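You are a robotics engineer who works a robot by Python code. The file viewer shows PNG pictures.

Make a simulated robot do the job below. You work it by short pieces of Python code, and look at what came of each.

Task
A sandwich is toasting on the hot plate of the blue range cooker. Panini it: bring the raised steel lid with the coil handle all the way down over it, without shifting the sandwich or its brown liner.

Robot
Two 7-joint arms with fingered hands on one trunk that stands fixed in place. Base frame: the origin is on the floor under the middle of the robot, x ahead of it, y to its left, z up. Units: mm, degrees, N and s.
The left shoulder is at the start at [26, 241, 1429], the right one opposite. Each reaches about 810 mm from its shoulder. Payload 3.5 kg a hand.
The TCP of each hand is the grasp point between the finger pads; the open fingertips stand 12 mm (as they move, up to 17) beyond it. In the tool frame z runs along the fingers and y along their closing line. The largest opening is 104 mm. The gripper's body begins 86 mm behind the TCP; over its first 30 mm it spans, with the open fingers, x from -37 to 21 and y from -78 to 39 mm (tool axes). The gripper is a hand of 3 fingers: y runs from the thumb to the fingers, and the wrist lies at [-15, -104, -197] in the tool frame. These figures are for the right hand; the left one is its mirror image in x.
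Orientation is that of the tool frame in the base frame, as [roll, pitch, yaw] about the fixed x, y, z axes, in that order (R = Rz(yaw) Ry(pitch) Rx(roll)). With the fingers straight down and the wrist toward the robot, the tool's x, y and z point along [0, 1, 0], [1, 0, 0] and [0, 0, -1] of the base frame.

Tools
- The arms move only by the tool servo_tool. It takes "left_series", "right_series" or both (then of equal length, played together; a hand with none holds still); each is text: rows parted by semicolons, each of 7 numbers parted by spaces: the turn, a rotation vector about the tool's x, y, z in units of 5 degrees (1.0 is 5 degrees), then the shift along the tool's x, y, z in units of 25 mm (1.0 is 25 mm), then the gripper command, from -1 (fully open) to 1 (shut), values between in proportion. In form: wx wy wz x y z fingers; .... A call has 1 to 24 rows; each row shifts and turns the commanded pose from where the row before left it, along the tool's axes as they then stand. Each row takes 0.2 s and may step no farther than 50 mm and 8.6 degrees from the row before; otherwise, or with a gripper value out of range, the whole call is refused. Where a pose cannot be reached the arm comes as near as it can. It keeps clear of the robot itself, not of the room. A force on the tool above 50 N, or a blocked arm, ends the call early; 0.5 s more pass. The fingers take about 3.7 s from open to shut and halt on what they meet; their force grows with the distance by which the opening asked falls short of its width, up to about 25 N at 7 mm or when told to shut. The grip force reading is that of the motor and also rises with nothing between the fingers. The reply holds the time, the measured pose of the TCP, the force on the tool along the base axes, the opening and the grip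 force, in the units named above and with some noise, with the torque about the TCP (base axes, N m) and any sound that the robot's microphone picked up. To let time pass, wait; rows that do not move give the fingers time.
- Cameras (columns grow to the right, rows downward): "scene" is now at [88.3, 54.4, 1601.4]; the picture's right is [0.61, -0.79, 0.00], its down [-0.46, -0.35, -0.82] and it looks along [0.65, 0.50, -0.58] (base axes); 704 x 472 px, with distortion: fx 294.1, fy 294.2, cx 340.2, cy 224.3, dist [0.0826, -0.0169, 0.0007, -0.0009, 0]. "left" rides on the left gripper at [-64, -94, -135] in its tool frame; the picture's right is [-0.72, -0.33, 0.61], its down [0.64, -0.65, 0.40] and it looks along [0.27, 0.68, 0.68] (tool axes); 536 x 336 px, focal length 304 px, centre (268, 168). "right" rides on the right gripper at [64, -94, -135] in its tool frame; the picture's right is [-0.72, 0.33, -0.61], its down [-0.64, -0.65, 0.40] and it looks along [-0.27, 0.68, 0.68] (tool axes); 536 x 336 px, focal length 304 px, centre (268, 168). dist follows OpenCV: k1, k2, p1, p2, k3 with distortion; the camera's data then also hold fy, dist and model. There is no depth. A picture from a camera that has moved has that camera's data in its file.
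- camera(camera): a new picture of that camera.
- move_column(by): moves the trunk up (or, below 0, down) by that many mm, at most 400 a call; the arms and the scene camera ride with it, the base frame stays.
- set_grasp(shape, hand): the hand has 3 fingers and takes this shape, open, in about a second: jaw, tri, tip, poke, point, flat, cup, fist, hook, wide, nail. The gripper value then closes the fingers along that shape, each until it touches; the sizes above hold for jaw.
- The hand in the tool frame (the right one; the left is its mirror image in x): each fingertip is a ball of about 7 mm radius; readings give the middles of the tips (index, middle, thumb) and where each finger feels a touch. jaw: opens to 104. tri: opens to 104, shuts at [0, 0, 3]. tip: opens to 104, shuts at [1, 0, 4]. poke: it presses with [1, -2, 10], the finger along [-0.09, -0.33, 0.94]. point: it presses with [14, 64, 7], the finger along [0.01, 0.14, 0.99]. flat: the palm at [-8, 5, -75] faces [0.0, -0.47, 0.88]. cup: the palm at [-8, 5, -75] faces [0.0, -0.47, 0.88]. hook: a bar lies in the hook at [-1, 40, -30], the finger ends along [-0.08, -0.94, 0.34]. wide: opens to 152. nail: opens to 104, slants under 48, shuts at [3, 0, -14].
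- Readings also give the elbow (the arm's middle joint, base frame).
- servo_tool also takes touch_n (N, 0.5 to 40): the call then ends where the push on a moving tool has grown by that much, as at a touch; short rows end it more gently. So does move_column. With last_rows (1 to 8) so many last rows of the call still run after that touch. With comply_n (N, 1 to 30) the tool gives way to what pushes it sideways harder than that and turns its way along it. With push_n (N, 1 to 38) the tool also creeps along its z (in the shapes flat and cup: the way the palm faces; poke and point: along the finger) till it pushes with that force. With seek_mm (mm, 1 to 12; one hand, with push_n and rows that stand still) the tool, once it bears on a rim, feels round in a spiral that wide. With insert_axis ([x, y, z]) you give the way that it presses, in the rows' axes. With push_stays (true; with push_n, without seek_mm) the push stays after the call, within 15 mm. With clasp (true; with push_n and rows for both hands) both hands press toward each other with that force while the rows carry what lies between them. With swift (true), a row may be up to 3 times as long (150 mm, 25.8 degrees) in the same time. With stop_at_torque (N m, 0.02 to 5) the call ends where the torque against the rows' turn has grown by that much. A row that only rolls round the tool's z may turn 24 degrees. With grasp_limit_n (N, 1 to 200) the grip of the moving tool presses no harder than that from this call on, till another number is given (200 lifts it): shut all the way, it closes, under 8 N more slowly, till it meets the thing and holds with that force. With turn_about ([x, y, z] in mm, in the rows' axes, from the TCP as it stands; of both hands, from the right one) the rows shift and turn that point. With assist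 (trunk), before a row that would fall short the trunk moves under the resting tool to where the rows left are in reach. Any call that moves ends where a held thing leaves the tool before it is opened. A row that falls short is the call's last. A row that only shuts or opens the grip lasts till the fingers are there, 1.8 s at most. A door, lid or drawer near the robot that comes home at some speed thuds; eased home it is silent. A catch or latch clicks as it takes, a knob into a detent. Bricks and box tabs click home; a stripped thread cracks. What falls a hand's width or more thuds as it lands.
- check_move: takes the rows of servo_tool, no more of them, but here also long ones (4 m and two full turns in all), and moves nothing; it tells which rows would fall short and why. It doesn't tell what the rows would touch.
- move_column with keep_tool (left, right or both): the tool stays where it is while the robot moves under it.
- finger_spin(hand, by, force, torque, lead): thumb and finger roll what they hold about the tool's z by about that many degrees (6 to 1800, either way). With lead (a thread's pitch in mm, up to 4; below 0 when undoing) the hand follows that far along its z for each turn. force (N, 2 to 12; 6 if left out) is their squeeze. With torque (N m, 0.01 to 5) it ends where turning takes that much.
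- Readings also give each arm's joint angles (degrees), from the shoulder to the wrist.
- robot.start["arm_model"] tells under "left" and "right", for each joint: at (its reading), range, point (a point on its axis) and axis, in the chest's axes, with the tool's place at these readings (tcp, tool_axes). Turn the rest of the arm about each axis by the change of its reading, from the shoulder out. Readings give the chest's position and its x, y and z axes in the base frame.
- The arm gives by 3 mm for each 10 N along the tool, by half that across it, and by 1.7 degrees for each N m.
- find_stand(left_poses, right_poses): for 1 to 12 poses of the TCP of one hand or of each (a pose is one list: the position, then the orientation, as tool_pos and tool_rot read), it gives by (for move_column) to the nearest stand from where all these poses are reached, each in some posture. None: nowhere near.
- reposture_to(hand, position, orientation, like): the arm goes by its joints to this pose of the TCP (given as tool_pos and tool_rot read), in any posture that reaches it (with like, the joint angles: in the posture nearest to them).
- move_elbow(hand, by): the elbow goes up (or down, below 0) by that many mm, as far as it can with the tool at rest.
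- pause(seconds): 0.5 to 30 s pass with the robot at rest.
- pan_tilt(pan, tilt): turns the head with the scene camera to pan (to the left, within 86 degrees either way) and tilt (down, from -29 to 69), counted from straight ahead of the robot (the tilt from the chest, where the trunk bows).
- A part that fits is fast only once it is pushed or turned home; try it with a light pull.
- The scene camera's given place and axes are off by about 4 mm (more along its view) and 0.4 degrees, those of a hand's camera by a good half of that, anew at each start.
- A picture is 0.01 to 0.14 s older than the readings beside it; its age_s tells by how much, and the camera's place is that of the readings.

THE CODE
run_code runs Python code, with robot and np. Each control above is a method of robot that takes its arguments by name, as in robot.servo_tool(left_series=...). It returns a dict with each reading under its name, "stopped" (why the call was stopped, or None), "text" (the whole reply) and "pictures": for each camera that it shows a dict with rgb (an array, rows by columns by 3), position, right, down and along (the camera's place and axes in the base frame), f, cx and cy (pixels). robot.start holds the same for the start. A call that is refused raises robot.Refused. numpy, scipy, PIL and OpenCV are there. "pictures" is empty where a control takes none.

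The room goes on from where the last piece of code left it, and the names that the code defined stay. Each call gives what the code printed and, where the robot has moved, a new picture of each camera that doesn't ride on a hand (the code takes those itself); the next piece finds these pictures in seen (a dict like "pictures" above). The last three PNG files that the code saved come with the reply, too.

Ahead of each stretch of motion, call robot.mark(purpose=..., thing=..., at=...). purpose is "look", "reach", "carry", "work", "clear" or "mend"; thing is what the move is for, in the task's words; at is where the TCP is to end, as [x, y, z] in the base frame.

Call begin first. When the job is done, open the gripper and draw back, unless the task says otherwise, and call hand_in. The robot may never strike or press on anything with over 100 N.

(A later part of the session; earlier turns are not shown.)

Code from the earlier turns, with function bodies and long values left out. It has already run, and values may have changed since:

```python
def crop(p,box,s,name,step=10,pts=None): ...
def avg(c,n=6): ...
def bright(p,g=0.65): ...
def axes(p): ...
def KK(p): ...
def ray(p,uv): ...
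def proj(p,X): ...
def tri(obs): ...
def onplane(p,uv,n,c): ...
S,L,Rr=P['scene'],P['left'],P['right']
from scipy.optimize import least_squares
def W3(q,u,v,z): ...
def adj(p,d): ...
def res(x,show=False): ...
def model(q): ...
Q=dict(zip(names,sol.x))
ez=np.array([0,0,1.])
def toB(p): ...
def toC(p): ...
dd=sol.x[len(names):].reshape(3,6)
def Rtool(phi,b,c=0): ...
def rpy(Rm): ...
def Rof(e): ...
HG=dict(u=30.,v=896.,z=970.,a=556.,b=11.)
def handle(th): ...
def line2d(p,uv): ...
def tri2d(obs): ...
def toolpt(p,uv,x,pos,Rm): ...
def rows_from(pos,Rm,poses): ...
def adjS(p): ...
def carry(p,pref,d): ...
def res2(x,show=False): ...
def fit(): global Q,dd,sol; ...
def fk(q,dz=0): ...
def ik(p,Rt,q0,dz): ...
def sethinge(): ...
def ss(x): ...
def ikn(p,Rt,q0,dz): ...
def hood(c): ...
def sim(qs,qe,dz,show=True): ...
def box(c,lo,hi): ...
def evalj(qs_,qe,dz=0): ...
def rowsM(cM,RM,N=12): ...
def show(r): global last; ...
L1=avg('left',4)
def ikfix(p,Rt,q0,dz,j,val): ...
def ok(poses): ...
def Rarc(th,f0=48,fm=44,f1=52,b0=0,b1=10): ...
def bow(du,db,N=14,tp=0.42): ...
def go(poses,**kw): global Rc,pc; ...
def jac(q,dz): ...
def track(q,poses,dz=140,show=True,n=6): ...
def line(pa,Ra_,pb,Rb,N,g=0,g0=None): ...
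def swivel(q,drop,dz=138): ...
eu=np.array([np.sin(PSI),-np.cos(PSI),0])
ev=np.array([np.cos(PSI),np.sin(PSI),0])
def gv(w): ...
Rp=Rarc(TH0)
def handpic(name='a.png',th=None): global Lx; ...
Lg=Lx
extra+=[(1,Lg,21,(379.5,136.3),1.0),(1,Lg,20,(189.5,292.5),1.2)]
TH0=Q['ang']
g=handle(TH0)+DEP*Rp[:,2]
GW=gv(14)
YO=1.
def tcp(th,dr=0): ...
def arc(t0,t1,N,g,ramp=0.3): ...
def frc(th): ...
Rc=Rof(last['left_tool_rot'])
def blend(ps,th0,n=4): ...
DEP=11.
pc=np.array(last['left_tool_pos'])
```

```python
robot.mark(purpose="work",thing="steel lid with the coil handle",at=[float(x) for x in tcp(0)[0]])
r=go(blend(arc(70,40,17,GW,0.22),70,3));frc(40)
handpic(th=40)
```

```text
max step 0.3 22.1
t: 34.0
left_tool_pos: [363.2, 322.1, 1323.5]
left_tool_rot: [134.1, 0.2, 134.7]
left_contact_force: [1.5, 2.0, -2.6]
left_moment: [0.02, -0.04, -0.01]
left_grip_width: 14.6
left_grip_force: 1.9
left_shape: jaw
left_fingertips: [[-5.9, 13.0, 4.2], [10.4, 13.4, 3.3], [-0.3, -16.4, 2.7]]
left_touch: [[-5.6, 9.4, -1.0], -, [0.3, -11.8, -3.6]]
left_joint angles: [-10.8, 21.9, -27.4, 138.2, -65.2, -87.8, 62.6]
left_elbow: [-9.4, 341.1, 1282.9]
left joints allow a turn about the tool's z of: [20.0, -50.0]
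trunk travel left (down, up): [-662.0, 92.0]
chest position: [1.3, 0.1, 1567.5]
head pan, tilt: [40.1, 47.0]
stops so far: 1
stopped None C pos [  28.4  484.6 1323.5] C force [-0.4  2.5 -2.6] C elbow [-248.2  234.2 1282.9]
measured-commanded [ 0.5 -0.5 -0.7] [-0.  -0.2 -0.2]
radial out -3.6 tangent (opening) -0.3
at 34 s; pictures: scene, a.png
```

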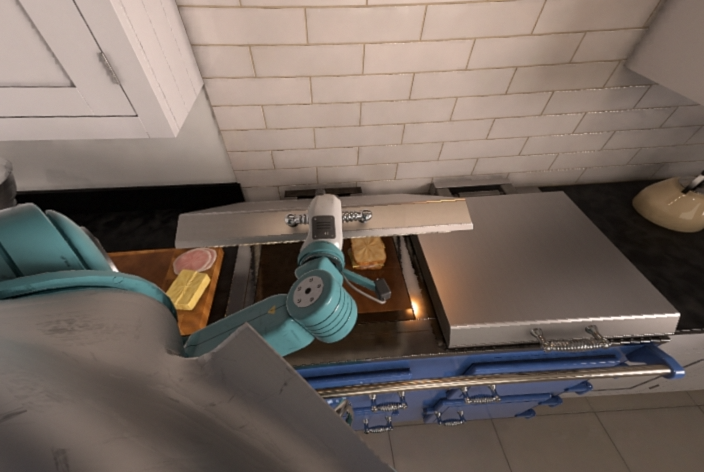

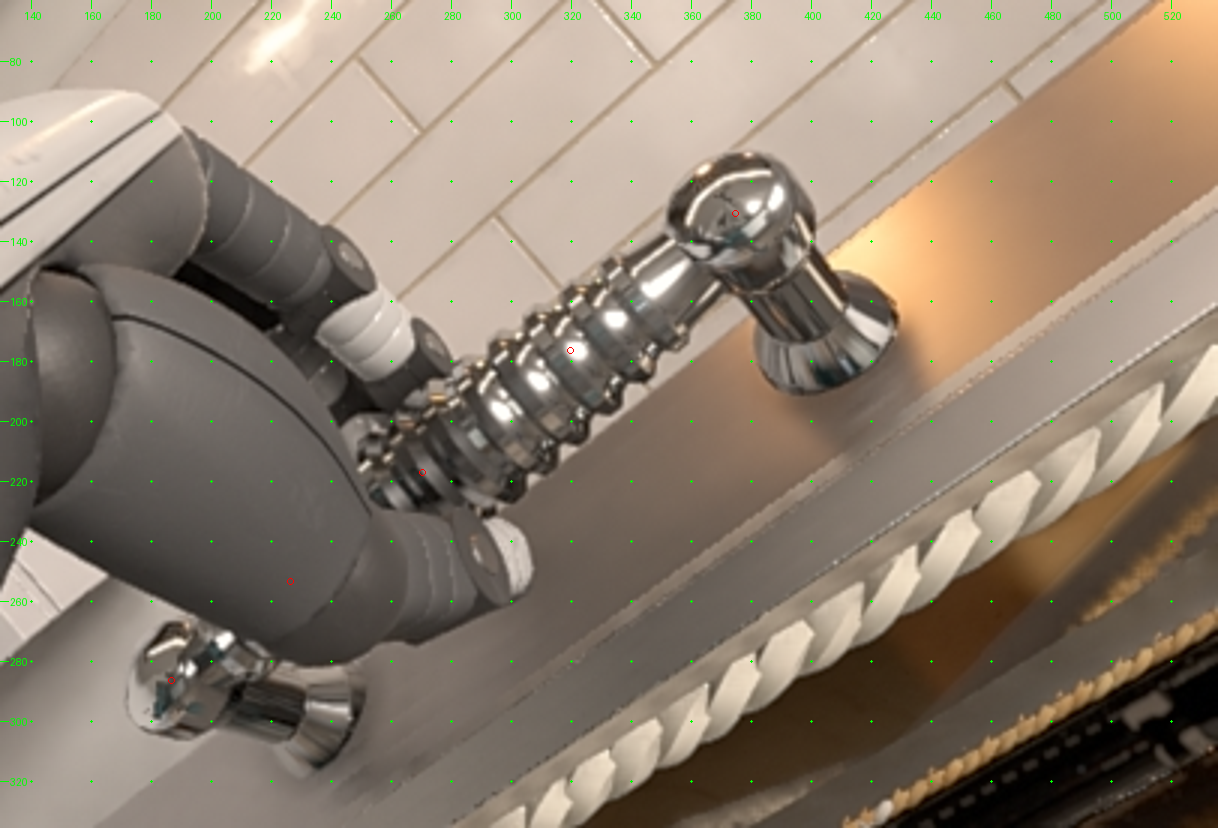

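```python
pc=np.array(last['left_tool_pos'])
robot.mark(purpose="work",thing="steel lid with the coil handle",at=[float(x) for x in tcp(0)[0]])
r=go(blend(arc(40,5,21,GW,0.22),40,3));frc(5)
handpic(th=5)
```

```text
max step 1.0 21.0
t: 38.7
left_tool_pos: [266.6, 225.6, 1012.6]
left_tool_rot: [141.5, 7.4, 128.5]
left_contact_force: [1.5, 0.7, -1.1]
left_moment: [0.0, -0.02, -0.02]
left_grip_width: 15.1
left_grip_force: 3.6
left_shape: jaw
left_fingertips: [[-5.8, 13.3, 4.4], [10.4, 13.4, 3.3], [-0.6, -16.0, 3.0]]
left_touch: [[-5.6, 7.9, 1.5], -, [-0.6, -12.4, -0.7]]
left_joint angles: [-17.8, 12.1, -44.8, 77.6, -85.6, -78.4, 129.5]
left_elbow: [-52.5, 282.6, 1277.5]
left joints allow a turn about the tool's z of: [340.0, -40.0]
trunk travel left (down, up): [-662.0, 92.0]
chest position: [1.1, -0.3, 1567.7]
head pan, tilt: [40.1, 47.0]
stops so far: 1
stopped None C pos [  28.5  348.1 1012.6] C force [ 0.6  1.6 -1.1] C elbow [-237.2  162.4 1277.5]
measured-commanded [-1.2 -1.5 -0.8] [-0.2  0.1 -0.5]
radial out -1.7 tangent (opening) -0.9
at 39 s; pictures: scene, a.png
```

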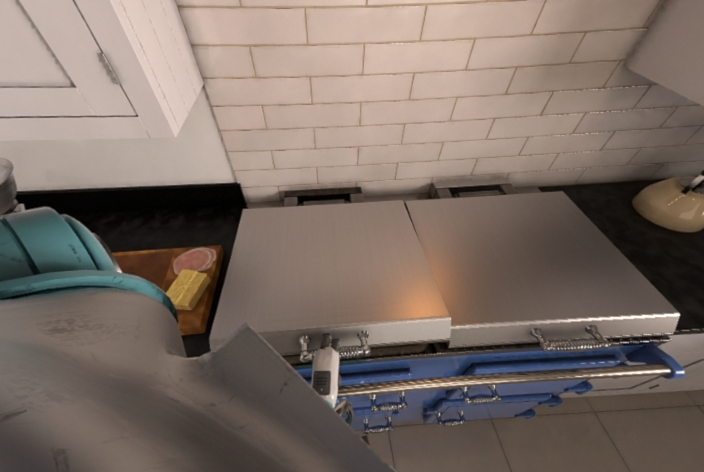

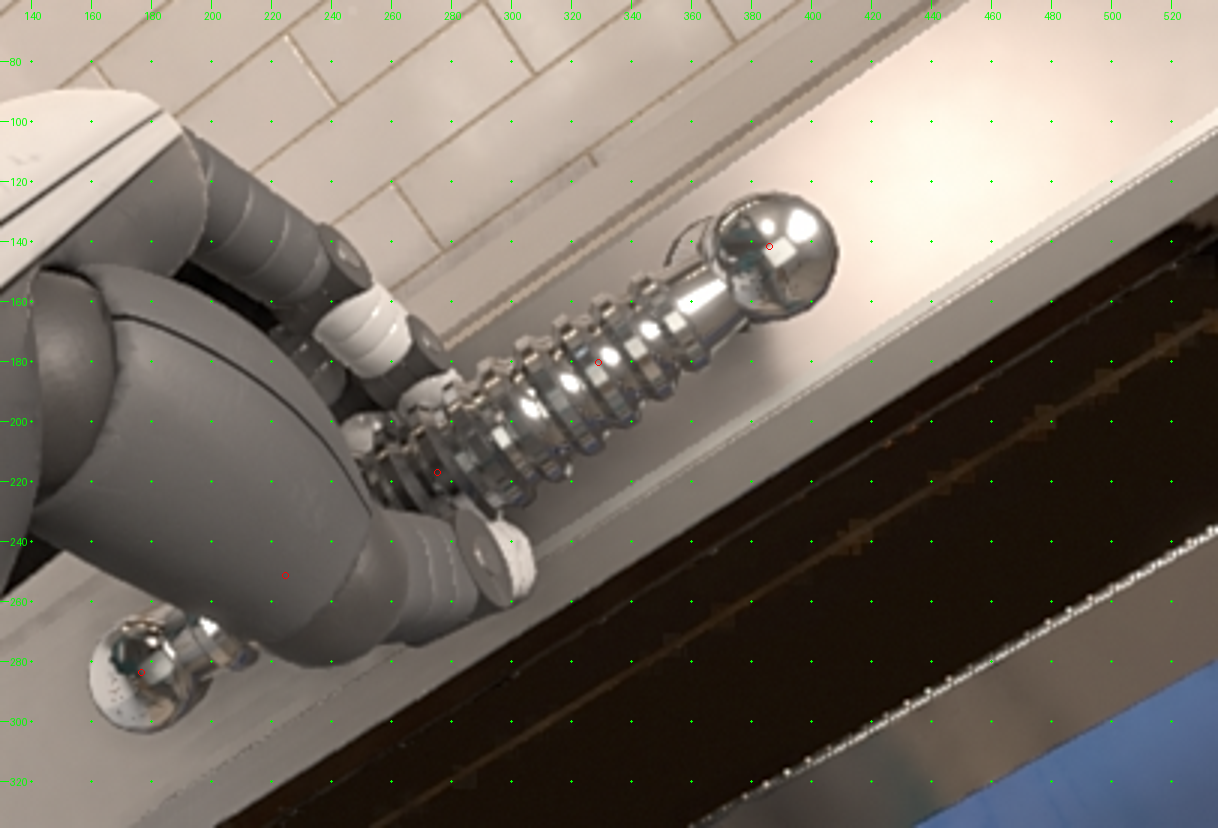

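```python
pc=np.array(last['left_tool_pos'])
ps=blend(arc(5,-2.2,16,GW,0.1),5,4)
c=robot.check_move(left_series=rows_from(pc,Rc,ps))['text'];print(c)
if 'every row' in c:
    robot.mark(purpose="work",thing="steel lid with the coil handle",at=[float(x) for x in tcp(0)[0]])
    r=go(ps,touch_n=7);frc(0)
    handpic(th=0)
    Sx=avg('scene',4);crop(bright(Sx,0.7),(190,160,704,420),3,'b.png',step=40)
```

```text
every row is in reach
left fingertips at the last pose, as now bent (base frame): [[281.0, 229.0, 948.0], [270.0, 242.0, 946.0], [259.0, 216.0, 929.0]]
max step 0.1 4.9
t: 41.3
left_tool_pos: [266.4, 225.6, 979.0]
left_tool_rot: [141.9, 8.0, 128.6]
left_contact_force: [1.3, 2.4, 1.5]
left_moment: [-0.05, 0.01, 0.02]
left_grip_width: 15.4
left_grip_force: 0.1
left_shape: jaw
left_fingertips: [[-6.2, 14.8, 4.0], [11.4, 13.0, 3.6], [-0.1, -14.9, 3.4]]
left_touch: [[-7.9, 20.2, -15.7], [14.5, 15.7, 8.8], -]
left_joint angles: [-13.9, 8.8, -45.4, 65.1, -86.6, -77.3, 137.6]
left_elbow: [-32.1, 263.0, 1269.7]
left joints allow a turn about the tool's z of: [350.0, -30.0]
trunk travel left (down, up): [-662.0, 92.0]
chest position: [0.9, -0.1, 1567.7]
head pan, tilt: [40.1, 47.0]
stops so far: 1
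stopped in row 9 (left hand): the held thing left the tool; the commanded pose is now the measured one
stopped stopped in row 9 (left hand): the held thing left the tool; the commanded pose is now the measured one C pos [ 28.4 347.9 979. ] C force [-0.8  2.6  1.5] C elbow [-208.9  163.  1269.7]
measured-commanded [0. 0. 0.] [0. 0. 0.]
radial out -2.6 tangent (opening) 1.5
at 41 s; pictures: scene, a.png, b.png
```

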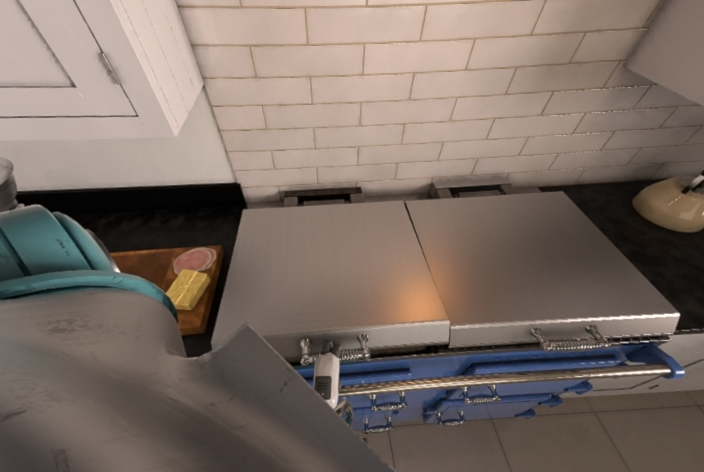

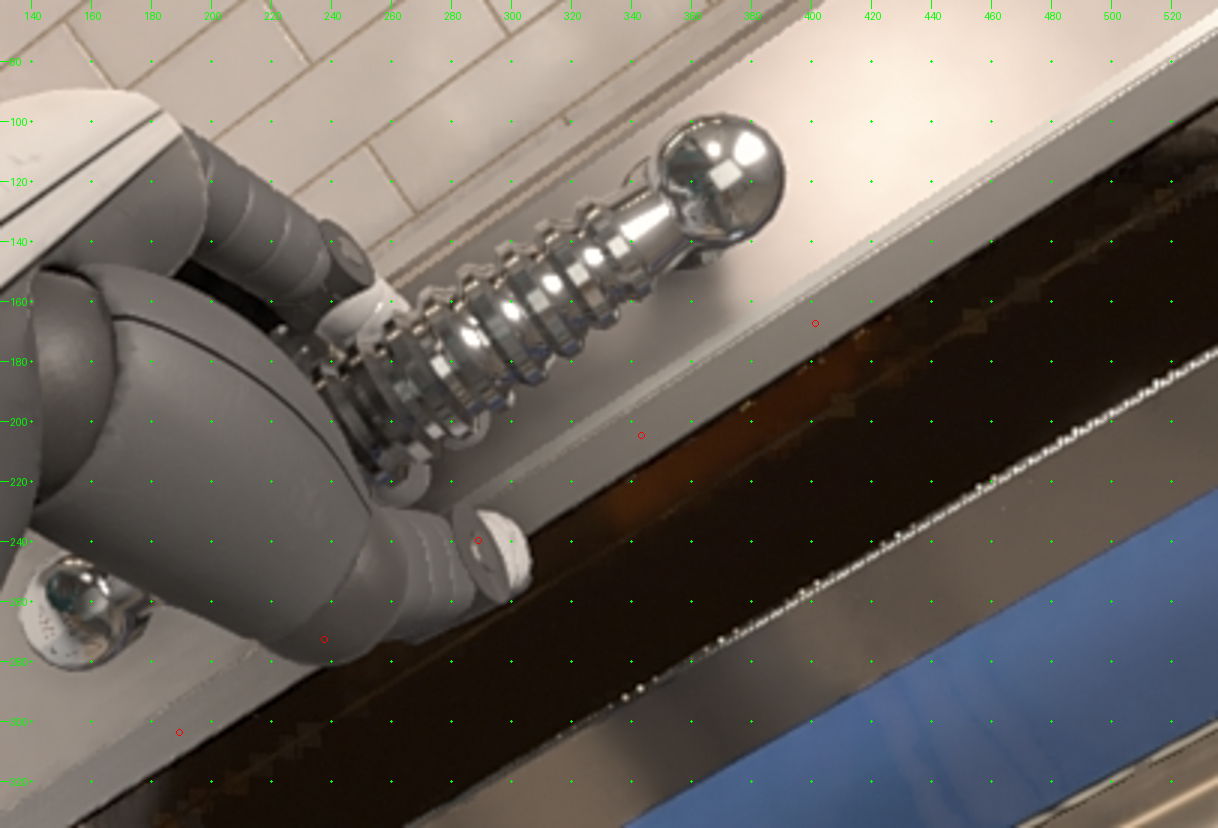

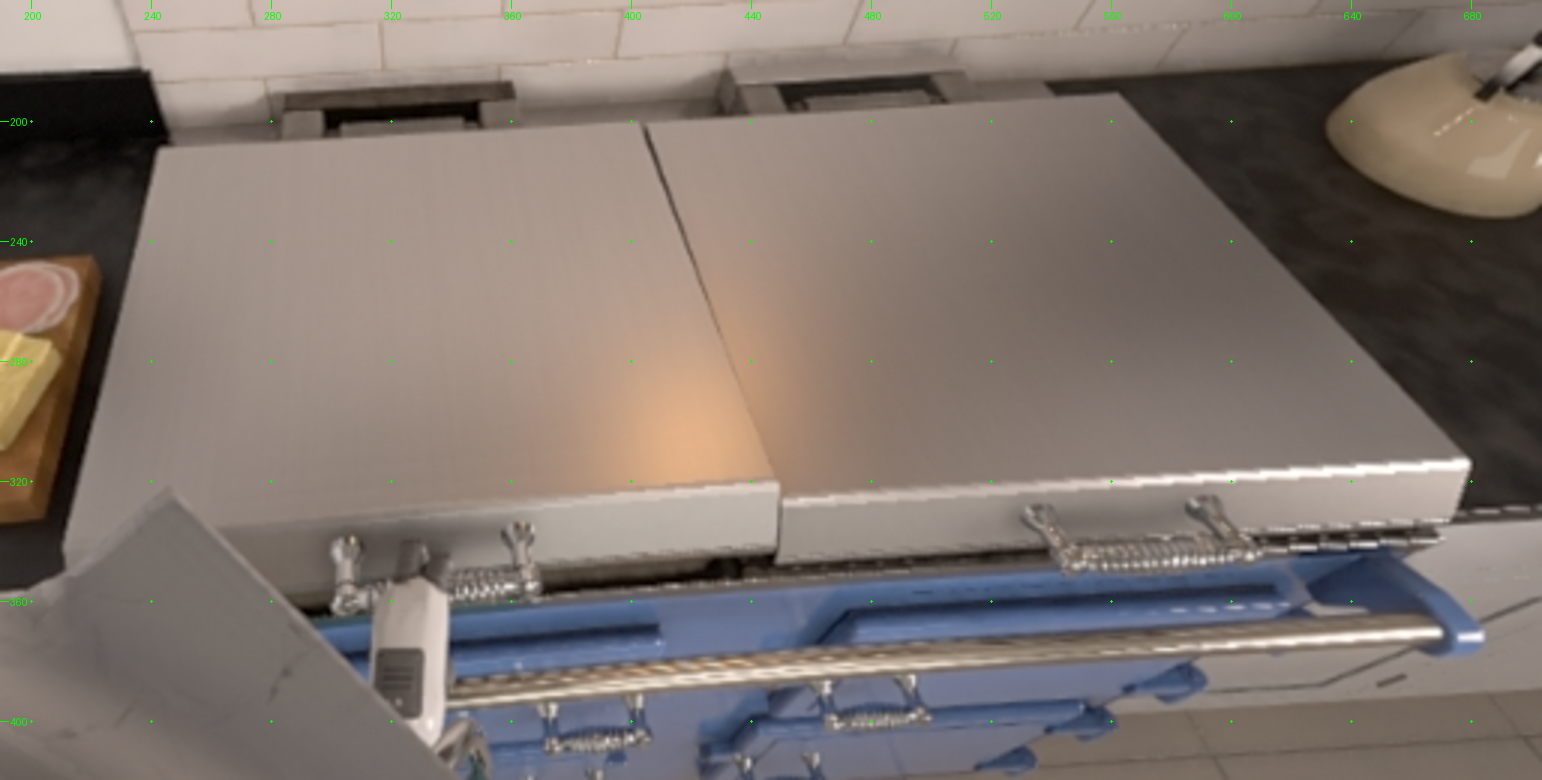

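```python
def hfit(pic,uvL,uvR):
    pa=carry(pic,L,dd[1])
    s=least_squares(lambda c:np.r_[proj(pa,toB(c)-eu*Q['hs'])[0]-uvL,proj(pa,toB(c)+eu*Q['hs'])[0]-uvR],toC(handle(3)))
    return s.x,s.fun
hc,e=hfit(Lx,(155.3,264),(370,119.5));pm=np.array(last['left_tool_pos']);Rm=Rof(last['left_tool_rot'])
print(hc,e,'in tool',Rm.T@(toB(hc)-pm),'closed at',toC(handle(0)))
Sa2=carry(Sx,S,dd[0]);Sa,La,Ra=adj(S,dd[0]),adj(L,dd[1]),adj(Rr,dd[2])
print('rail',tri2d([(Sa,(500,454)),(Sa,(690,432)),(La,(516,40)),(La,(506,280)),(Ra,(200,266)),(Ra,(100,289)),(Sa2,(520,378)),(Sa2,(400,386))]))
for k in [[14.5,15.7,8.8],[0,-15,3.4],[0,-29,-20],[0,-35,-48]]: print(k,toC(pm+Rm@k))
print('lid front top corners z',toC(onplane(Sa2,(448.5,320.7),ev,Q['vFt'])),toC(onplane(Sa2,(449.7,327),ev,Q['vFt'])))
crop(bright(Lx,0.6),(0,0,536,336),2,'a.png',step=40)
```

```text
[  27.7  339.1 1003.1] [ 0.4  0.6 -0.3 -0.5] in tool [ -3.6   7.7 -24.3] closed at [ 27.9 339.1 972.4]
[ 102.8 1599.4] -74.68
[ 102.8 1599.4] -74.74
[ 235.1 1790.2] -86.09
[ 235.1 1790.2] -86.28
[ 237.5 1810.6] -86.31
[ 237.5 1810.6] -86.0
[  89.6 1720.7] -76.03
[  89.6 1720.7] -75.94
rail [297.4 888.1]
[14.5, 15.7, 8.8] [ 15.7 367.2 979.7]
[0, -15, 3.4] [ 29.  338.1 967.2]
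[0, -29, -20] [ 24.8 313.  976.9]
[0, -35, -48] [ 19.8 291.4 995. ]
lid front top corners z [ 311.3  395.6 1022.6] [324.3 395.6 985.1]
at 41 s; pictures: a.png
```

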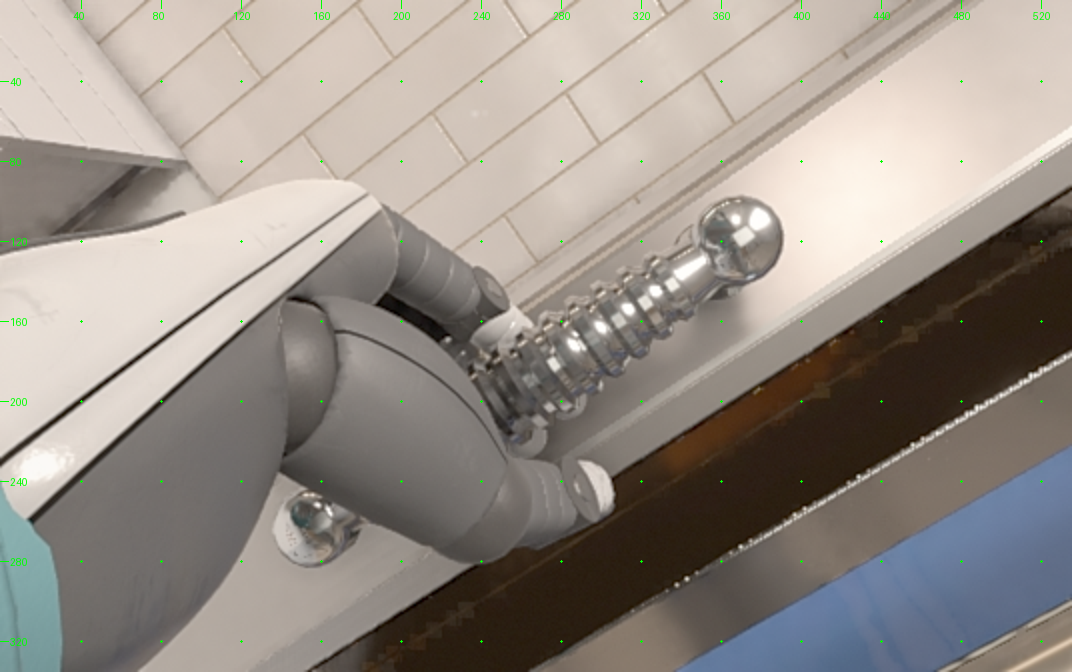

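```python
def contrast(p,lo,hi):
    q=dict(p);q['rgb']=np.clip((np.asarray(p['rgb'],float)-lo)/(hi-lo),0,1)*255;return q
crop(contrast(S,10,150),(170,70,420,250),5,'a.png')
crop(contrast(L1,10,190),(280,50,536,336),4,'b.png')
crop(contrast(Rr,10,170),(0,0,130,180),6,'c.png')
```

```text
at 41 s; pictures: a.png, b.png, c.png
```

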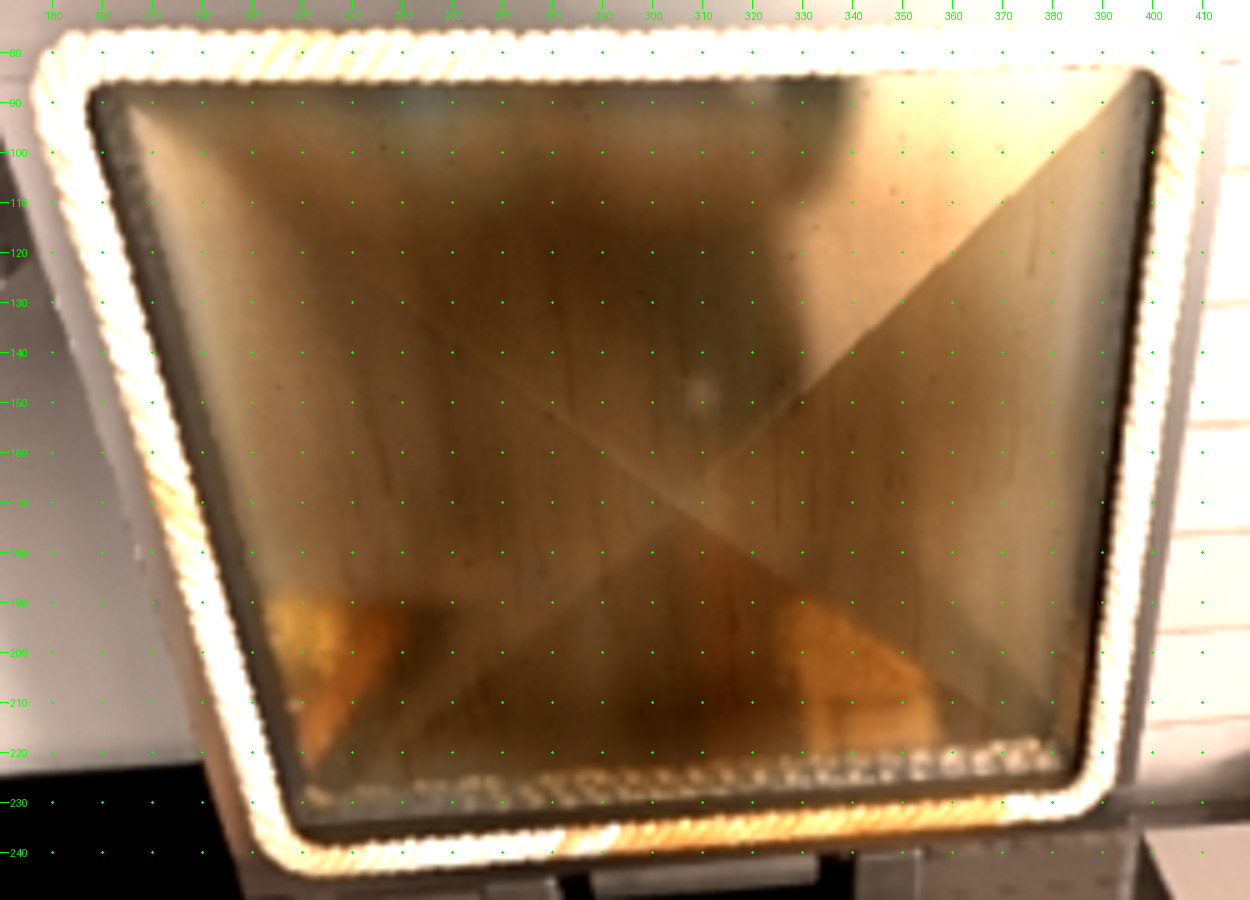

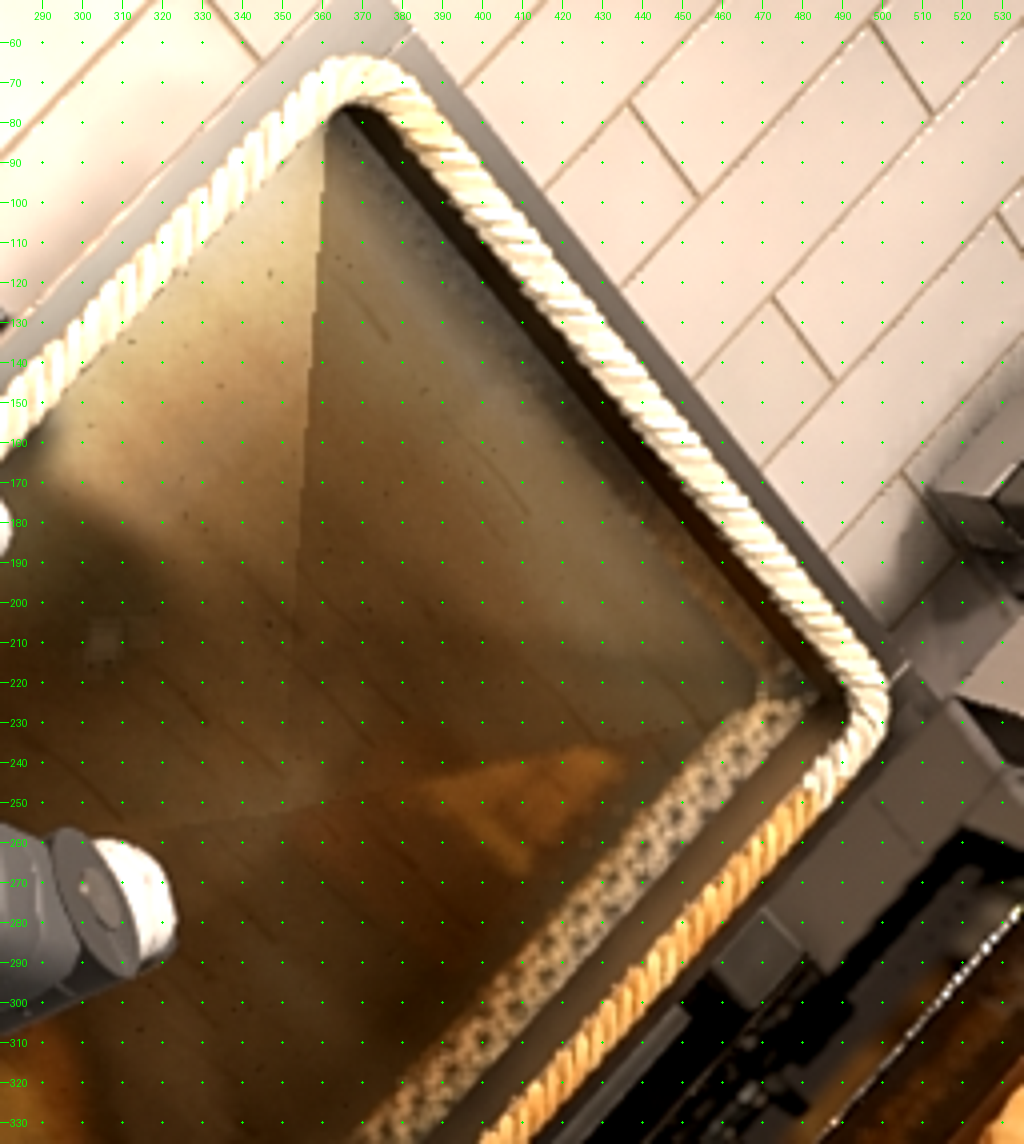

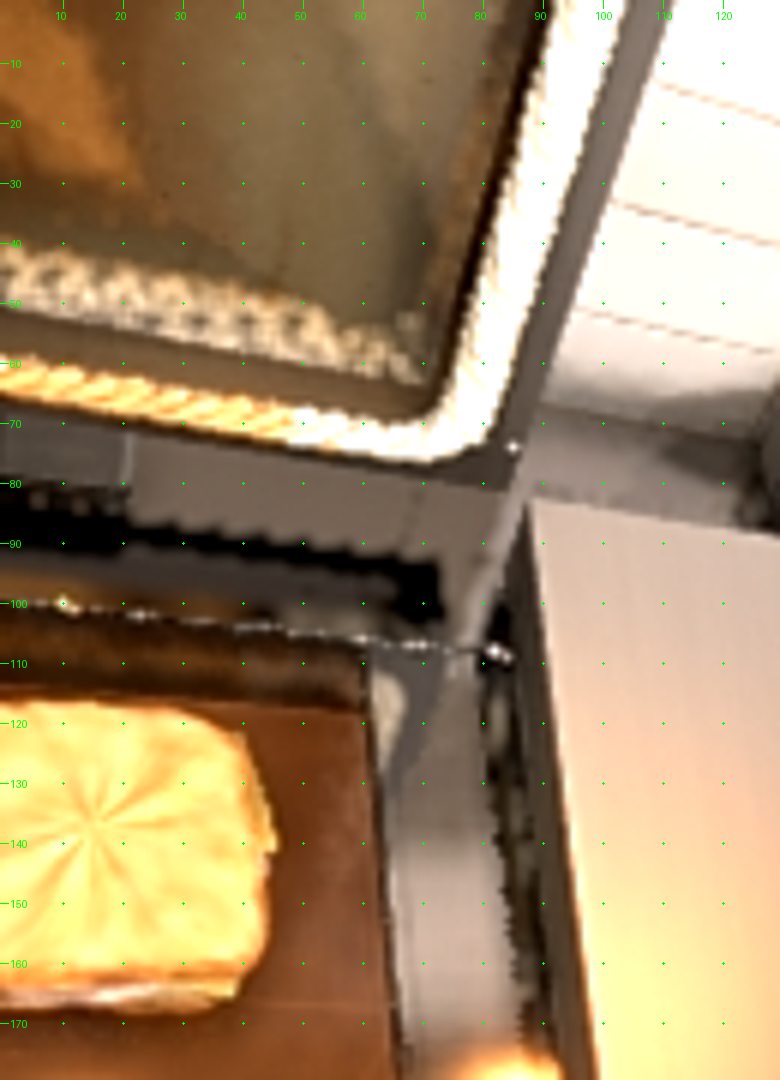

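```python
L1a=carry(L1,L,dd[1])
def closed(c):
    a=np.radians(TH0);d=c[1:]-[HG['v'],HG['z']];aa=d@[-np.cos(a),np.sin(a)];bb=d@[np.sin(a),np.cos(a)];return np.array([c[0],HG['v']-aa,HG['z']+bb])
for ob in [[(Sa,(303.5,171)),(L1a,(349.5,252))],[(Sa,(384.5,224.5)),(L1a,(486,224.5)),(Ra,(70.5,63.5))]]:
    Xp,e=tri(ob);print(toC(Xp),closed(toC(Xp)),e)
print('sandwich top',Q['sz'],[toC(onplane(Ra,uv,ez,Q['sz'])) for uv in [(15,116.5),(15,160)]],'hob',Q['z0'])
```

```text
[  24.7  859.5 1251.3] [ 24.7 612.7 919.4] [array([ 1.2, -0.3]), array([-0.9,  1.5])]
[ 279.7  896.5 1021.7] [279.7 842.  958.4] [array([-0.3, -0. ]), array([-0.6, -0.5]), array([0.4, 0.7])]
sandwich top 953.4885879757018 [array([160.2, 755.7, 953.5]), array([157.4, 635.3, 953.5])] hob 917.244821258899
at 41 s; pictures: none, as the robot has not moved
```

```python
pc=np.array(last['left_tool_pos']);Rc=Rof(last['left_tool_rot'])
ps=[(pc+toB([0,-1.5*min(1,i/3),-4.0*i]),Rc,GW) for i in range(1,13)]
c=robot.check_move(left_series=rows_from(pc,Rc,ps))['text'];print(c)
track(last['left_joint angles'],ps[3::4],138)
if 'every row' in c:
    robot.mark(purpose="work",thing="steel lid with the coil handle",at=[float(x) for x in pc-[0,0,38]])
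    r=go(ps,touch_n=9);frc(0)
    handpic(th=0)
    Sx=avg('scene',4);crop(bright(Sx,0.7),(190,160,704,420),3,'b.png',step=40)
```

```text
every row is in reach
left fingertips at the last pose, as now bent (base frame): [[281.0, 230.0, 936.0], [269.0, 242.0, 933.0], [260.0, 218.0, 918.0]]
   [-11.7   7.  -45.9  58.5 -87.6 -77.5 142.1] [-196.5  166.4 1268.3] 0.0
   [ -9.    4.6 -46.4  50.1 -88.4 -77.4 147. ] [-177.8  167.1 1266.1] 0.0
   [ -5.6   1.4 -47.   39.5 -89.2 -77.3 153. ] [-153.   167.6 1265. ] 0.0
max step 0.0 4.0
t: 43.3
left_tool_pos: [267.9, 223.4, 960.7]
left_tool_rot: [141.6, 8.3, 128.8]
left_contact_force: [0.8, 4.0, 7.5]
left_moment: [-0.19, 0.06, 0.11]
left_grip_width: 13.5
left_grip_force: 0.1
left_shape: jaw
left_fingertips: [[-6.2, 14.8, 4.0], [11.1, 11.9, 3.3], [-0.1, -14.9, 3.4]]
left_touch: [[-7.4, 20.9, -18.4], [16.3, 18.1, 7.9], -]
left_joint angles: [-11.0, 6.1, -46.0, 55.9, -87.6, -77.4, 143.3]
left_elbow: [-19.7, 252.6, 1268.6]
left joints allow a turn about the tool's z of: [340.0, -20.0]
trunk travel left (down, up): [-662.0, 92.0]
chest position: [0.3, 0.4, 1569.2]
head pan, tilt: [40.1, 47.0]
stops so far: 1
stopped in row 8 (left hand): the force on the tool changed by as much as was asked; the commanded pose now lies on the row's line, as far along as the tool got
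stopped stopped in row 8 (left hand): the force on the tool changed by as much as was asked; the commanded pose now lies on the row's line, as far along as the tool got C pos [ 31.  347.4 960.7] C force [-2.3  3.4  7.5] C elbow [-192.8  164.4 1268.6]
measured-commanded [0. 0. 0.] [0. 0. 0.]
radial out -3.3 tangent (opening) 7.6
at 43 s; pictures: scene, a.png, b.png
```

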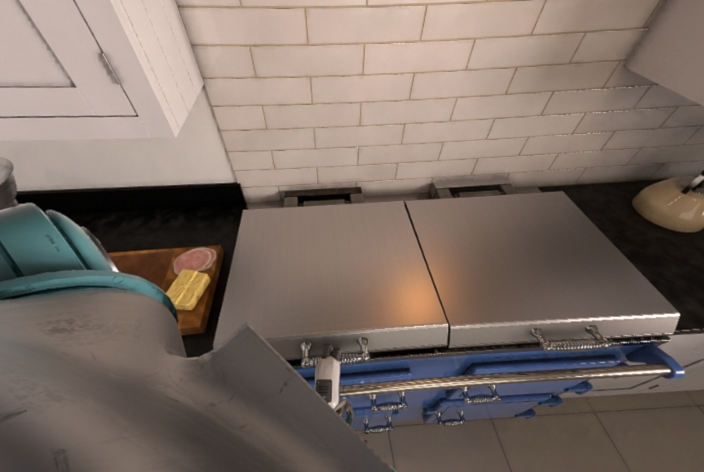

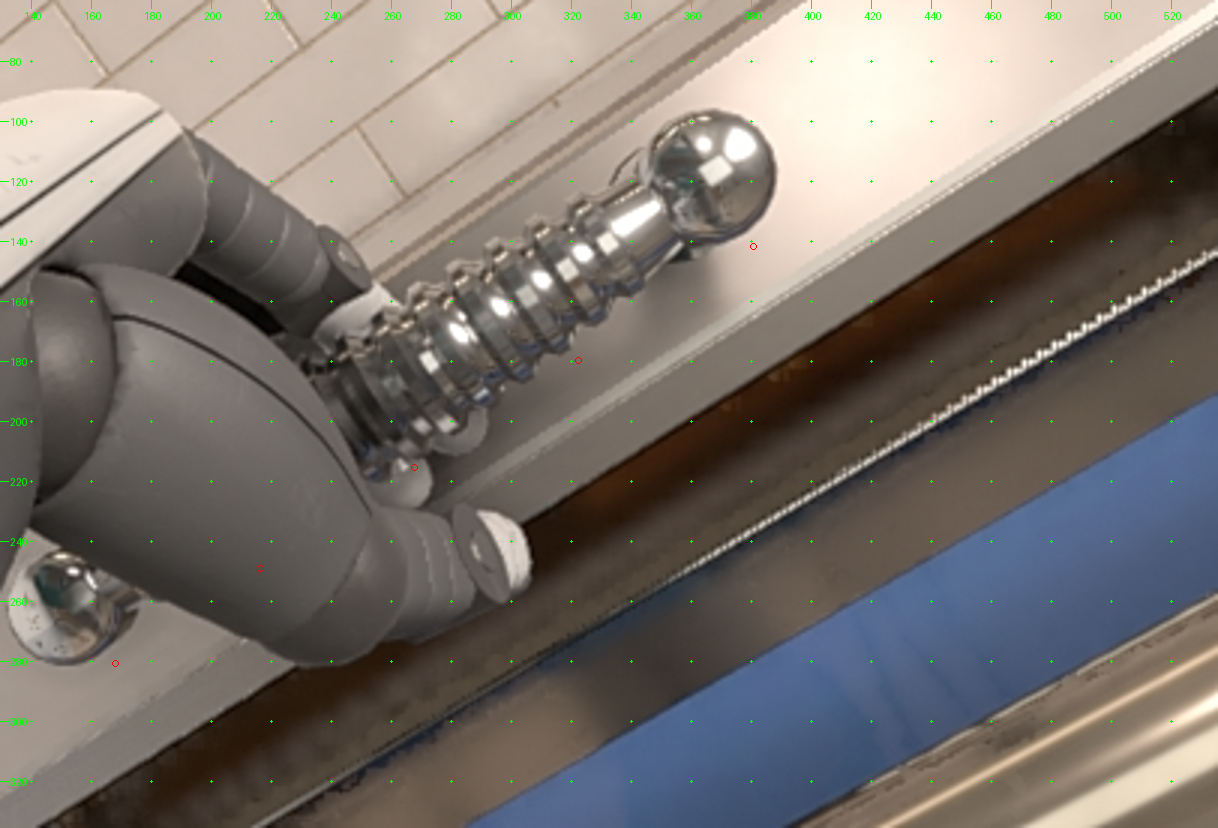

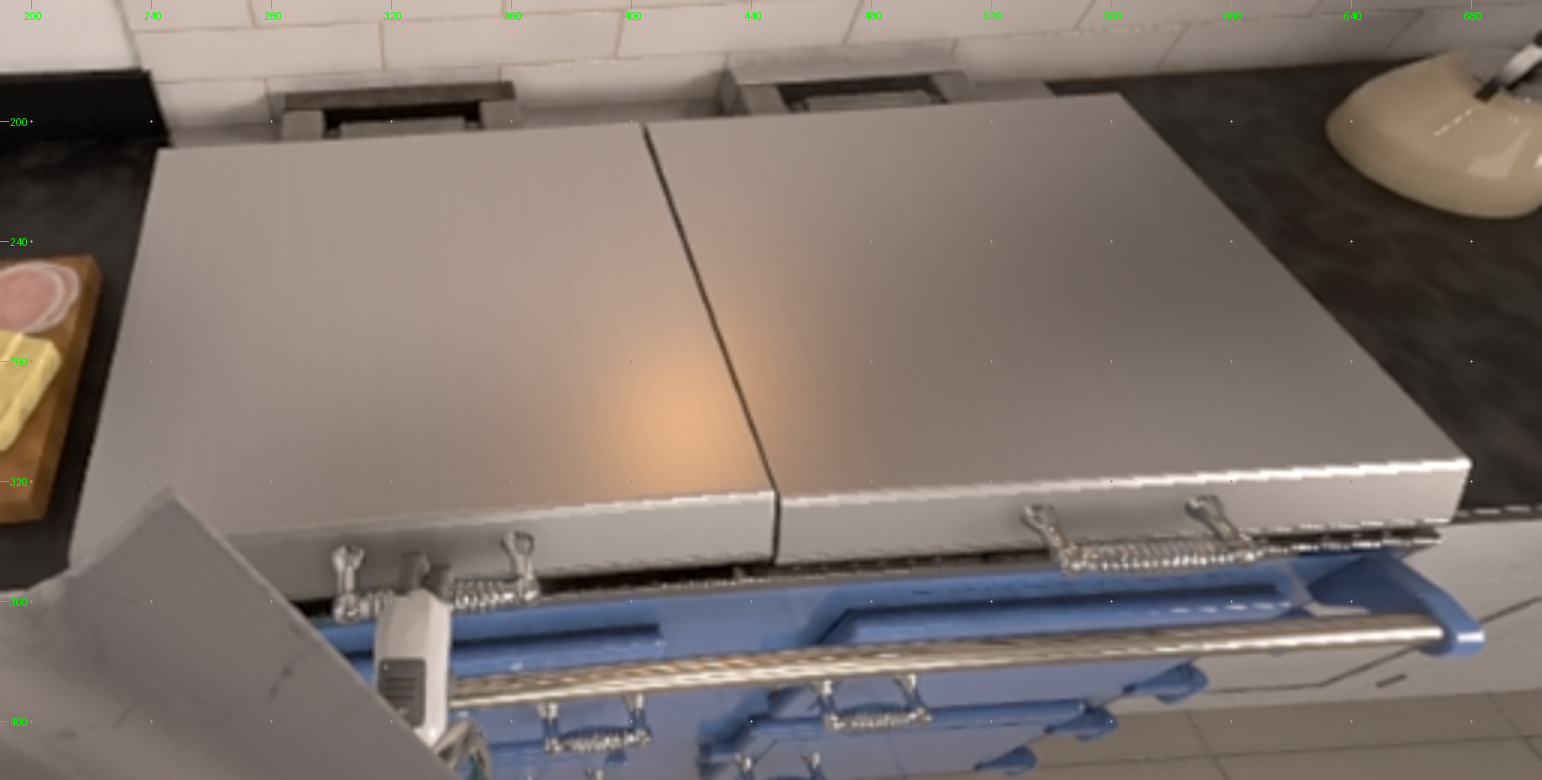

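```python
hc,e=hfit(Lx,(151.5,262),(366.3,118.5));pm=np.array(last['left_tool_pos']);Rm=Rof(last['left_tool_rot'])
print(hc,e,'in tool',Rm.T@(toB(hc)-pm),'closed at',toC(handle(0)))
Sx=avg('scene',10);Sa2=carry(Sx,S,dd[0]);S_press1=Sx;L_press1=Lx
from scipy.ndimage import map_coordinates
def edge(pic,us):
    pa=carry(pic,S,dd[0]);G=np.asarray(pic['rgb'],float).mean(2);zs=np.arange(965,1040,.5);prof=[]
    for z in zs:
        uv=proj(pa,[toB([u,Q['vFt'],z]) for u in us]);prof.append(map_coordinates(G,[uv[:,1],uv[:,0]],order=3).mean())
    return zs[int(np.argmax(prof))]
print('edge z: lid',edge(Sx,np.arange(220,305,3)),'twin',edge(Sx,np.arange(335,420,3)),edge(Sx,np.arange(420,510,3)))
crop(bright(Sx,0.6),(380,180,500,370),6,'a.png')
crop(bright(Lx,0.45),(0,0,536,336),2,'b.png',step=40)
Rx=avg('right',4);crop(bright(Rx,0.6),(0,0,330,336),3,'c.png',step=40)
```

```text
[ 27.9 338.5 987. ] [ 0.3  0.4 -0.2 -0.3] in tool [ -1.7   9.1 -26.4] closed at [ 27.9 339.1 972.4]
edge z: lid 1001.5 twin 984.0 980.0
at 43 s; pictures: a.png, b.png, c.png
```

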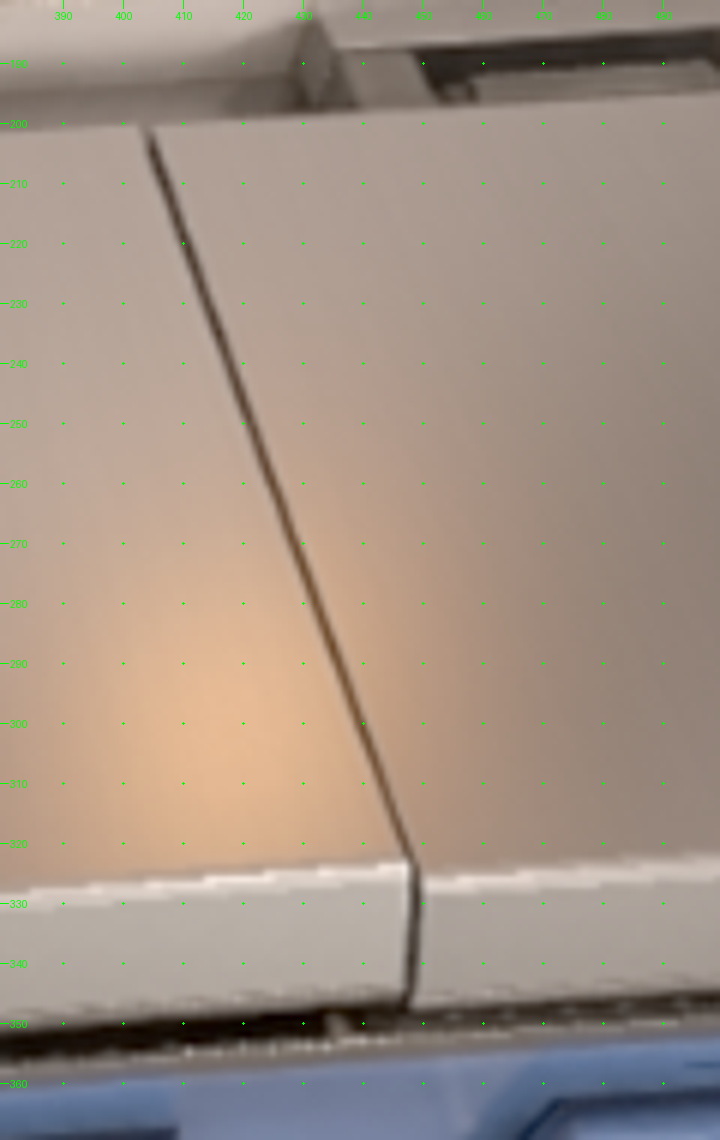

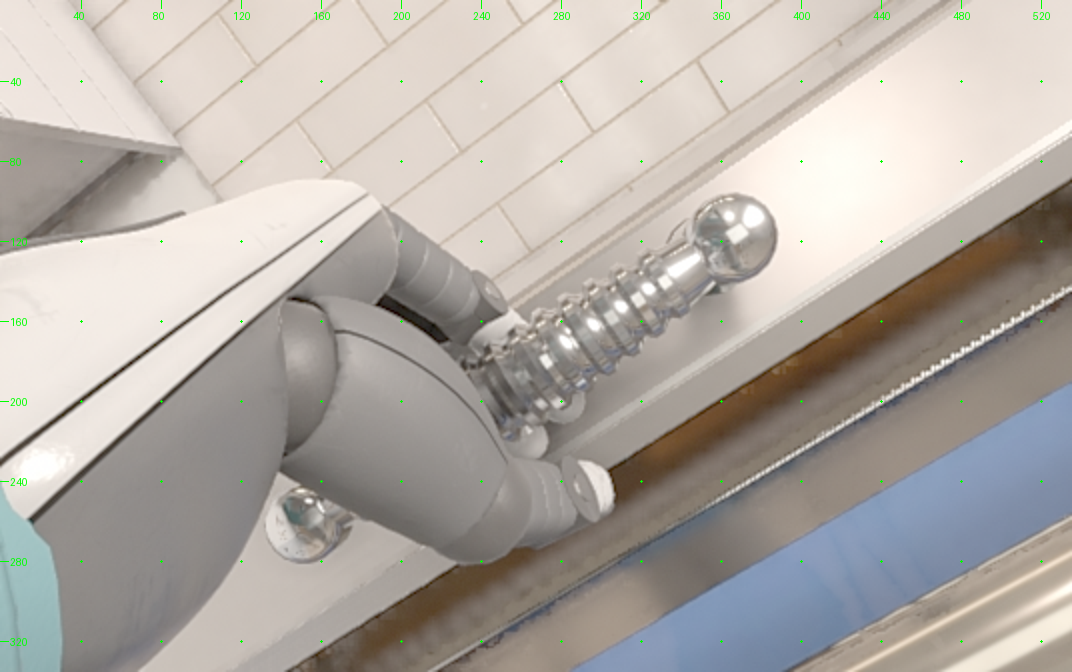

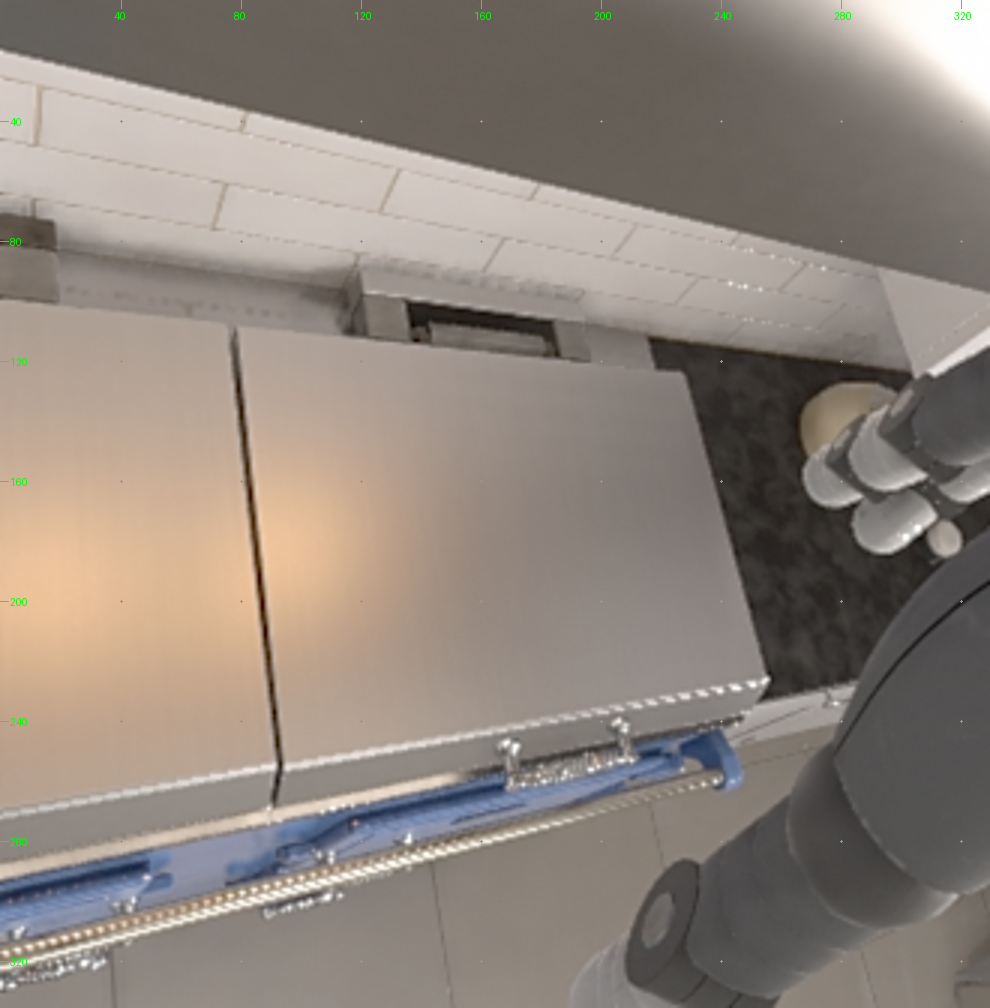

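```python
pc=np.array(last['left_tool_pos']);Rc=Rof(last['left_tool_rot'])
ps=[(pc+toB([-1.0*min(1,i/4),0,-1.5*i]),Rc,GW) for i in range(1,17)]
robot.mark(purpose="work",thing="steel lid with the coil handle",at=[float(x) for x in pc-[0,0,15]])
r=go(ps,touch_n=10);frc(0)
handpic(th=0)
Sx=avg('scene',10);print('edge z: lid',edge(Sx,np.arange(220,305,3)),'twin',edge(Sx,np.arange(335,420,3)),edge(Sx,np.arange(420,510,3)))
crop(bright(Sx,0.6),(380,180,500,370),6,'b.png')
```

```text
max step 0.0 1.5
t: 47.0
left_tool_pos: [266.9, 225.0, 946.0]
left_tool_rot: [141.5, 8.4, 128.9]
left_contact_force: [2.0, 4.2, 11.2]
left_moment: [-0.21, 0.2, 0.2]
left_grip_width: 14.9
left_grip_force: 0.0
left_shape: jaw
left_fingertips: [[-6.2, 13.0, 3.0], [11.7, 13.2, 3.2], [-0.1, -14.9, 3.4]]
left_touch: [[-7.9, 20.8, -17.8], [13.8, 19.0, 6.8], -]
left_joint angles: [-8.4, 3.7, -46.4, 47.7, -88.2, -77.4, 148.1]
left_elbow: [-2.1, 238.6, 1266.2]
left joints allow a turn about the tool's z of: [340.0, -10.0]
trunk travel left (down, up): [-662.0, 92.0]
chest position: [0.1, 0.2, 1569.2]
head pan, tilt: [40.1, 47.0]
stops so far: 1
stopped in row 16 (left hand): the force on the tool changed by as much as was asked; the commanded pose now lies on the row's line, as far along as the tool got
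stopped stopped in row 16 (left hand): the force on the tool changed by as much as was asked; the commanded pose now lies on the row's line, as far along as the tool got C pos [ 29.1 347.9 946. ] C force [-1.6  4.4 11.2] C elbow [-170.4  167.  1266.2]
measured-commanded [0. 0. 0.] [0. 0. 0.]
radial out -4.2 tangent (opening) 11.3
edge z: lid 987.5 twin 984.0 980.0
at 47 s; pictures: scene, a.png, b.png
```

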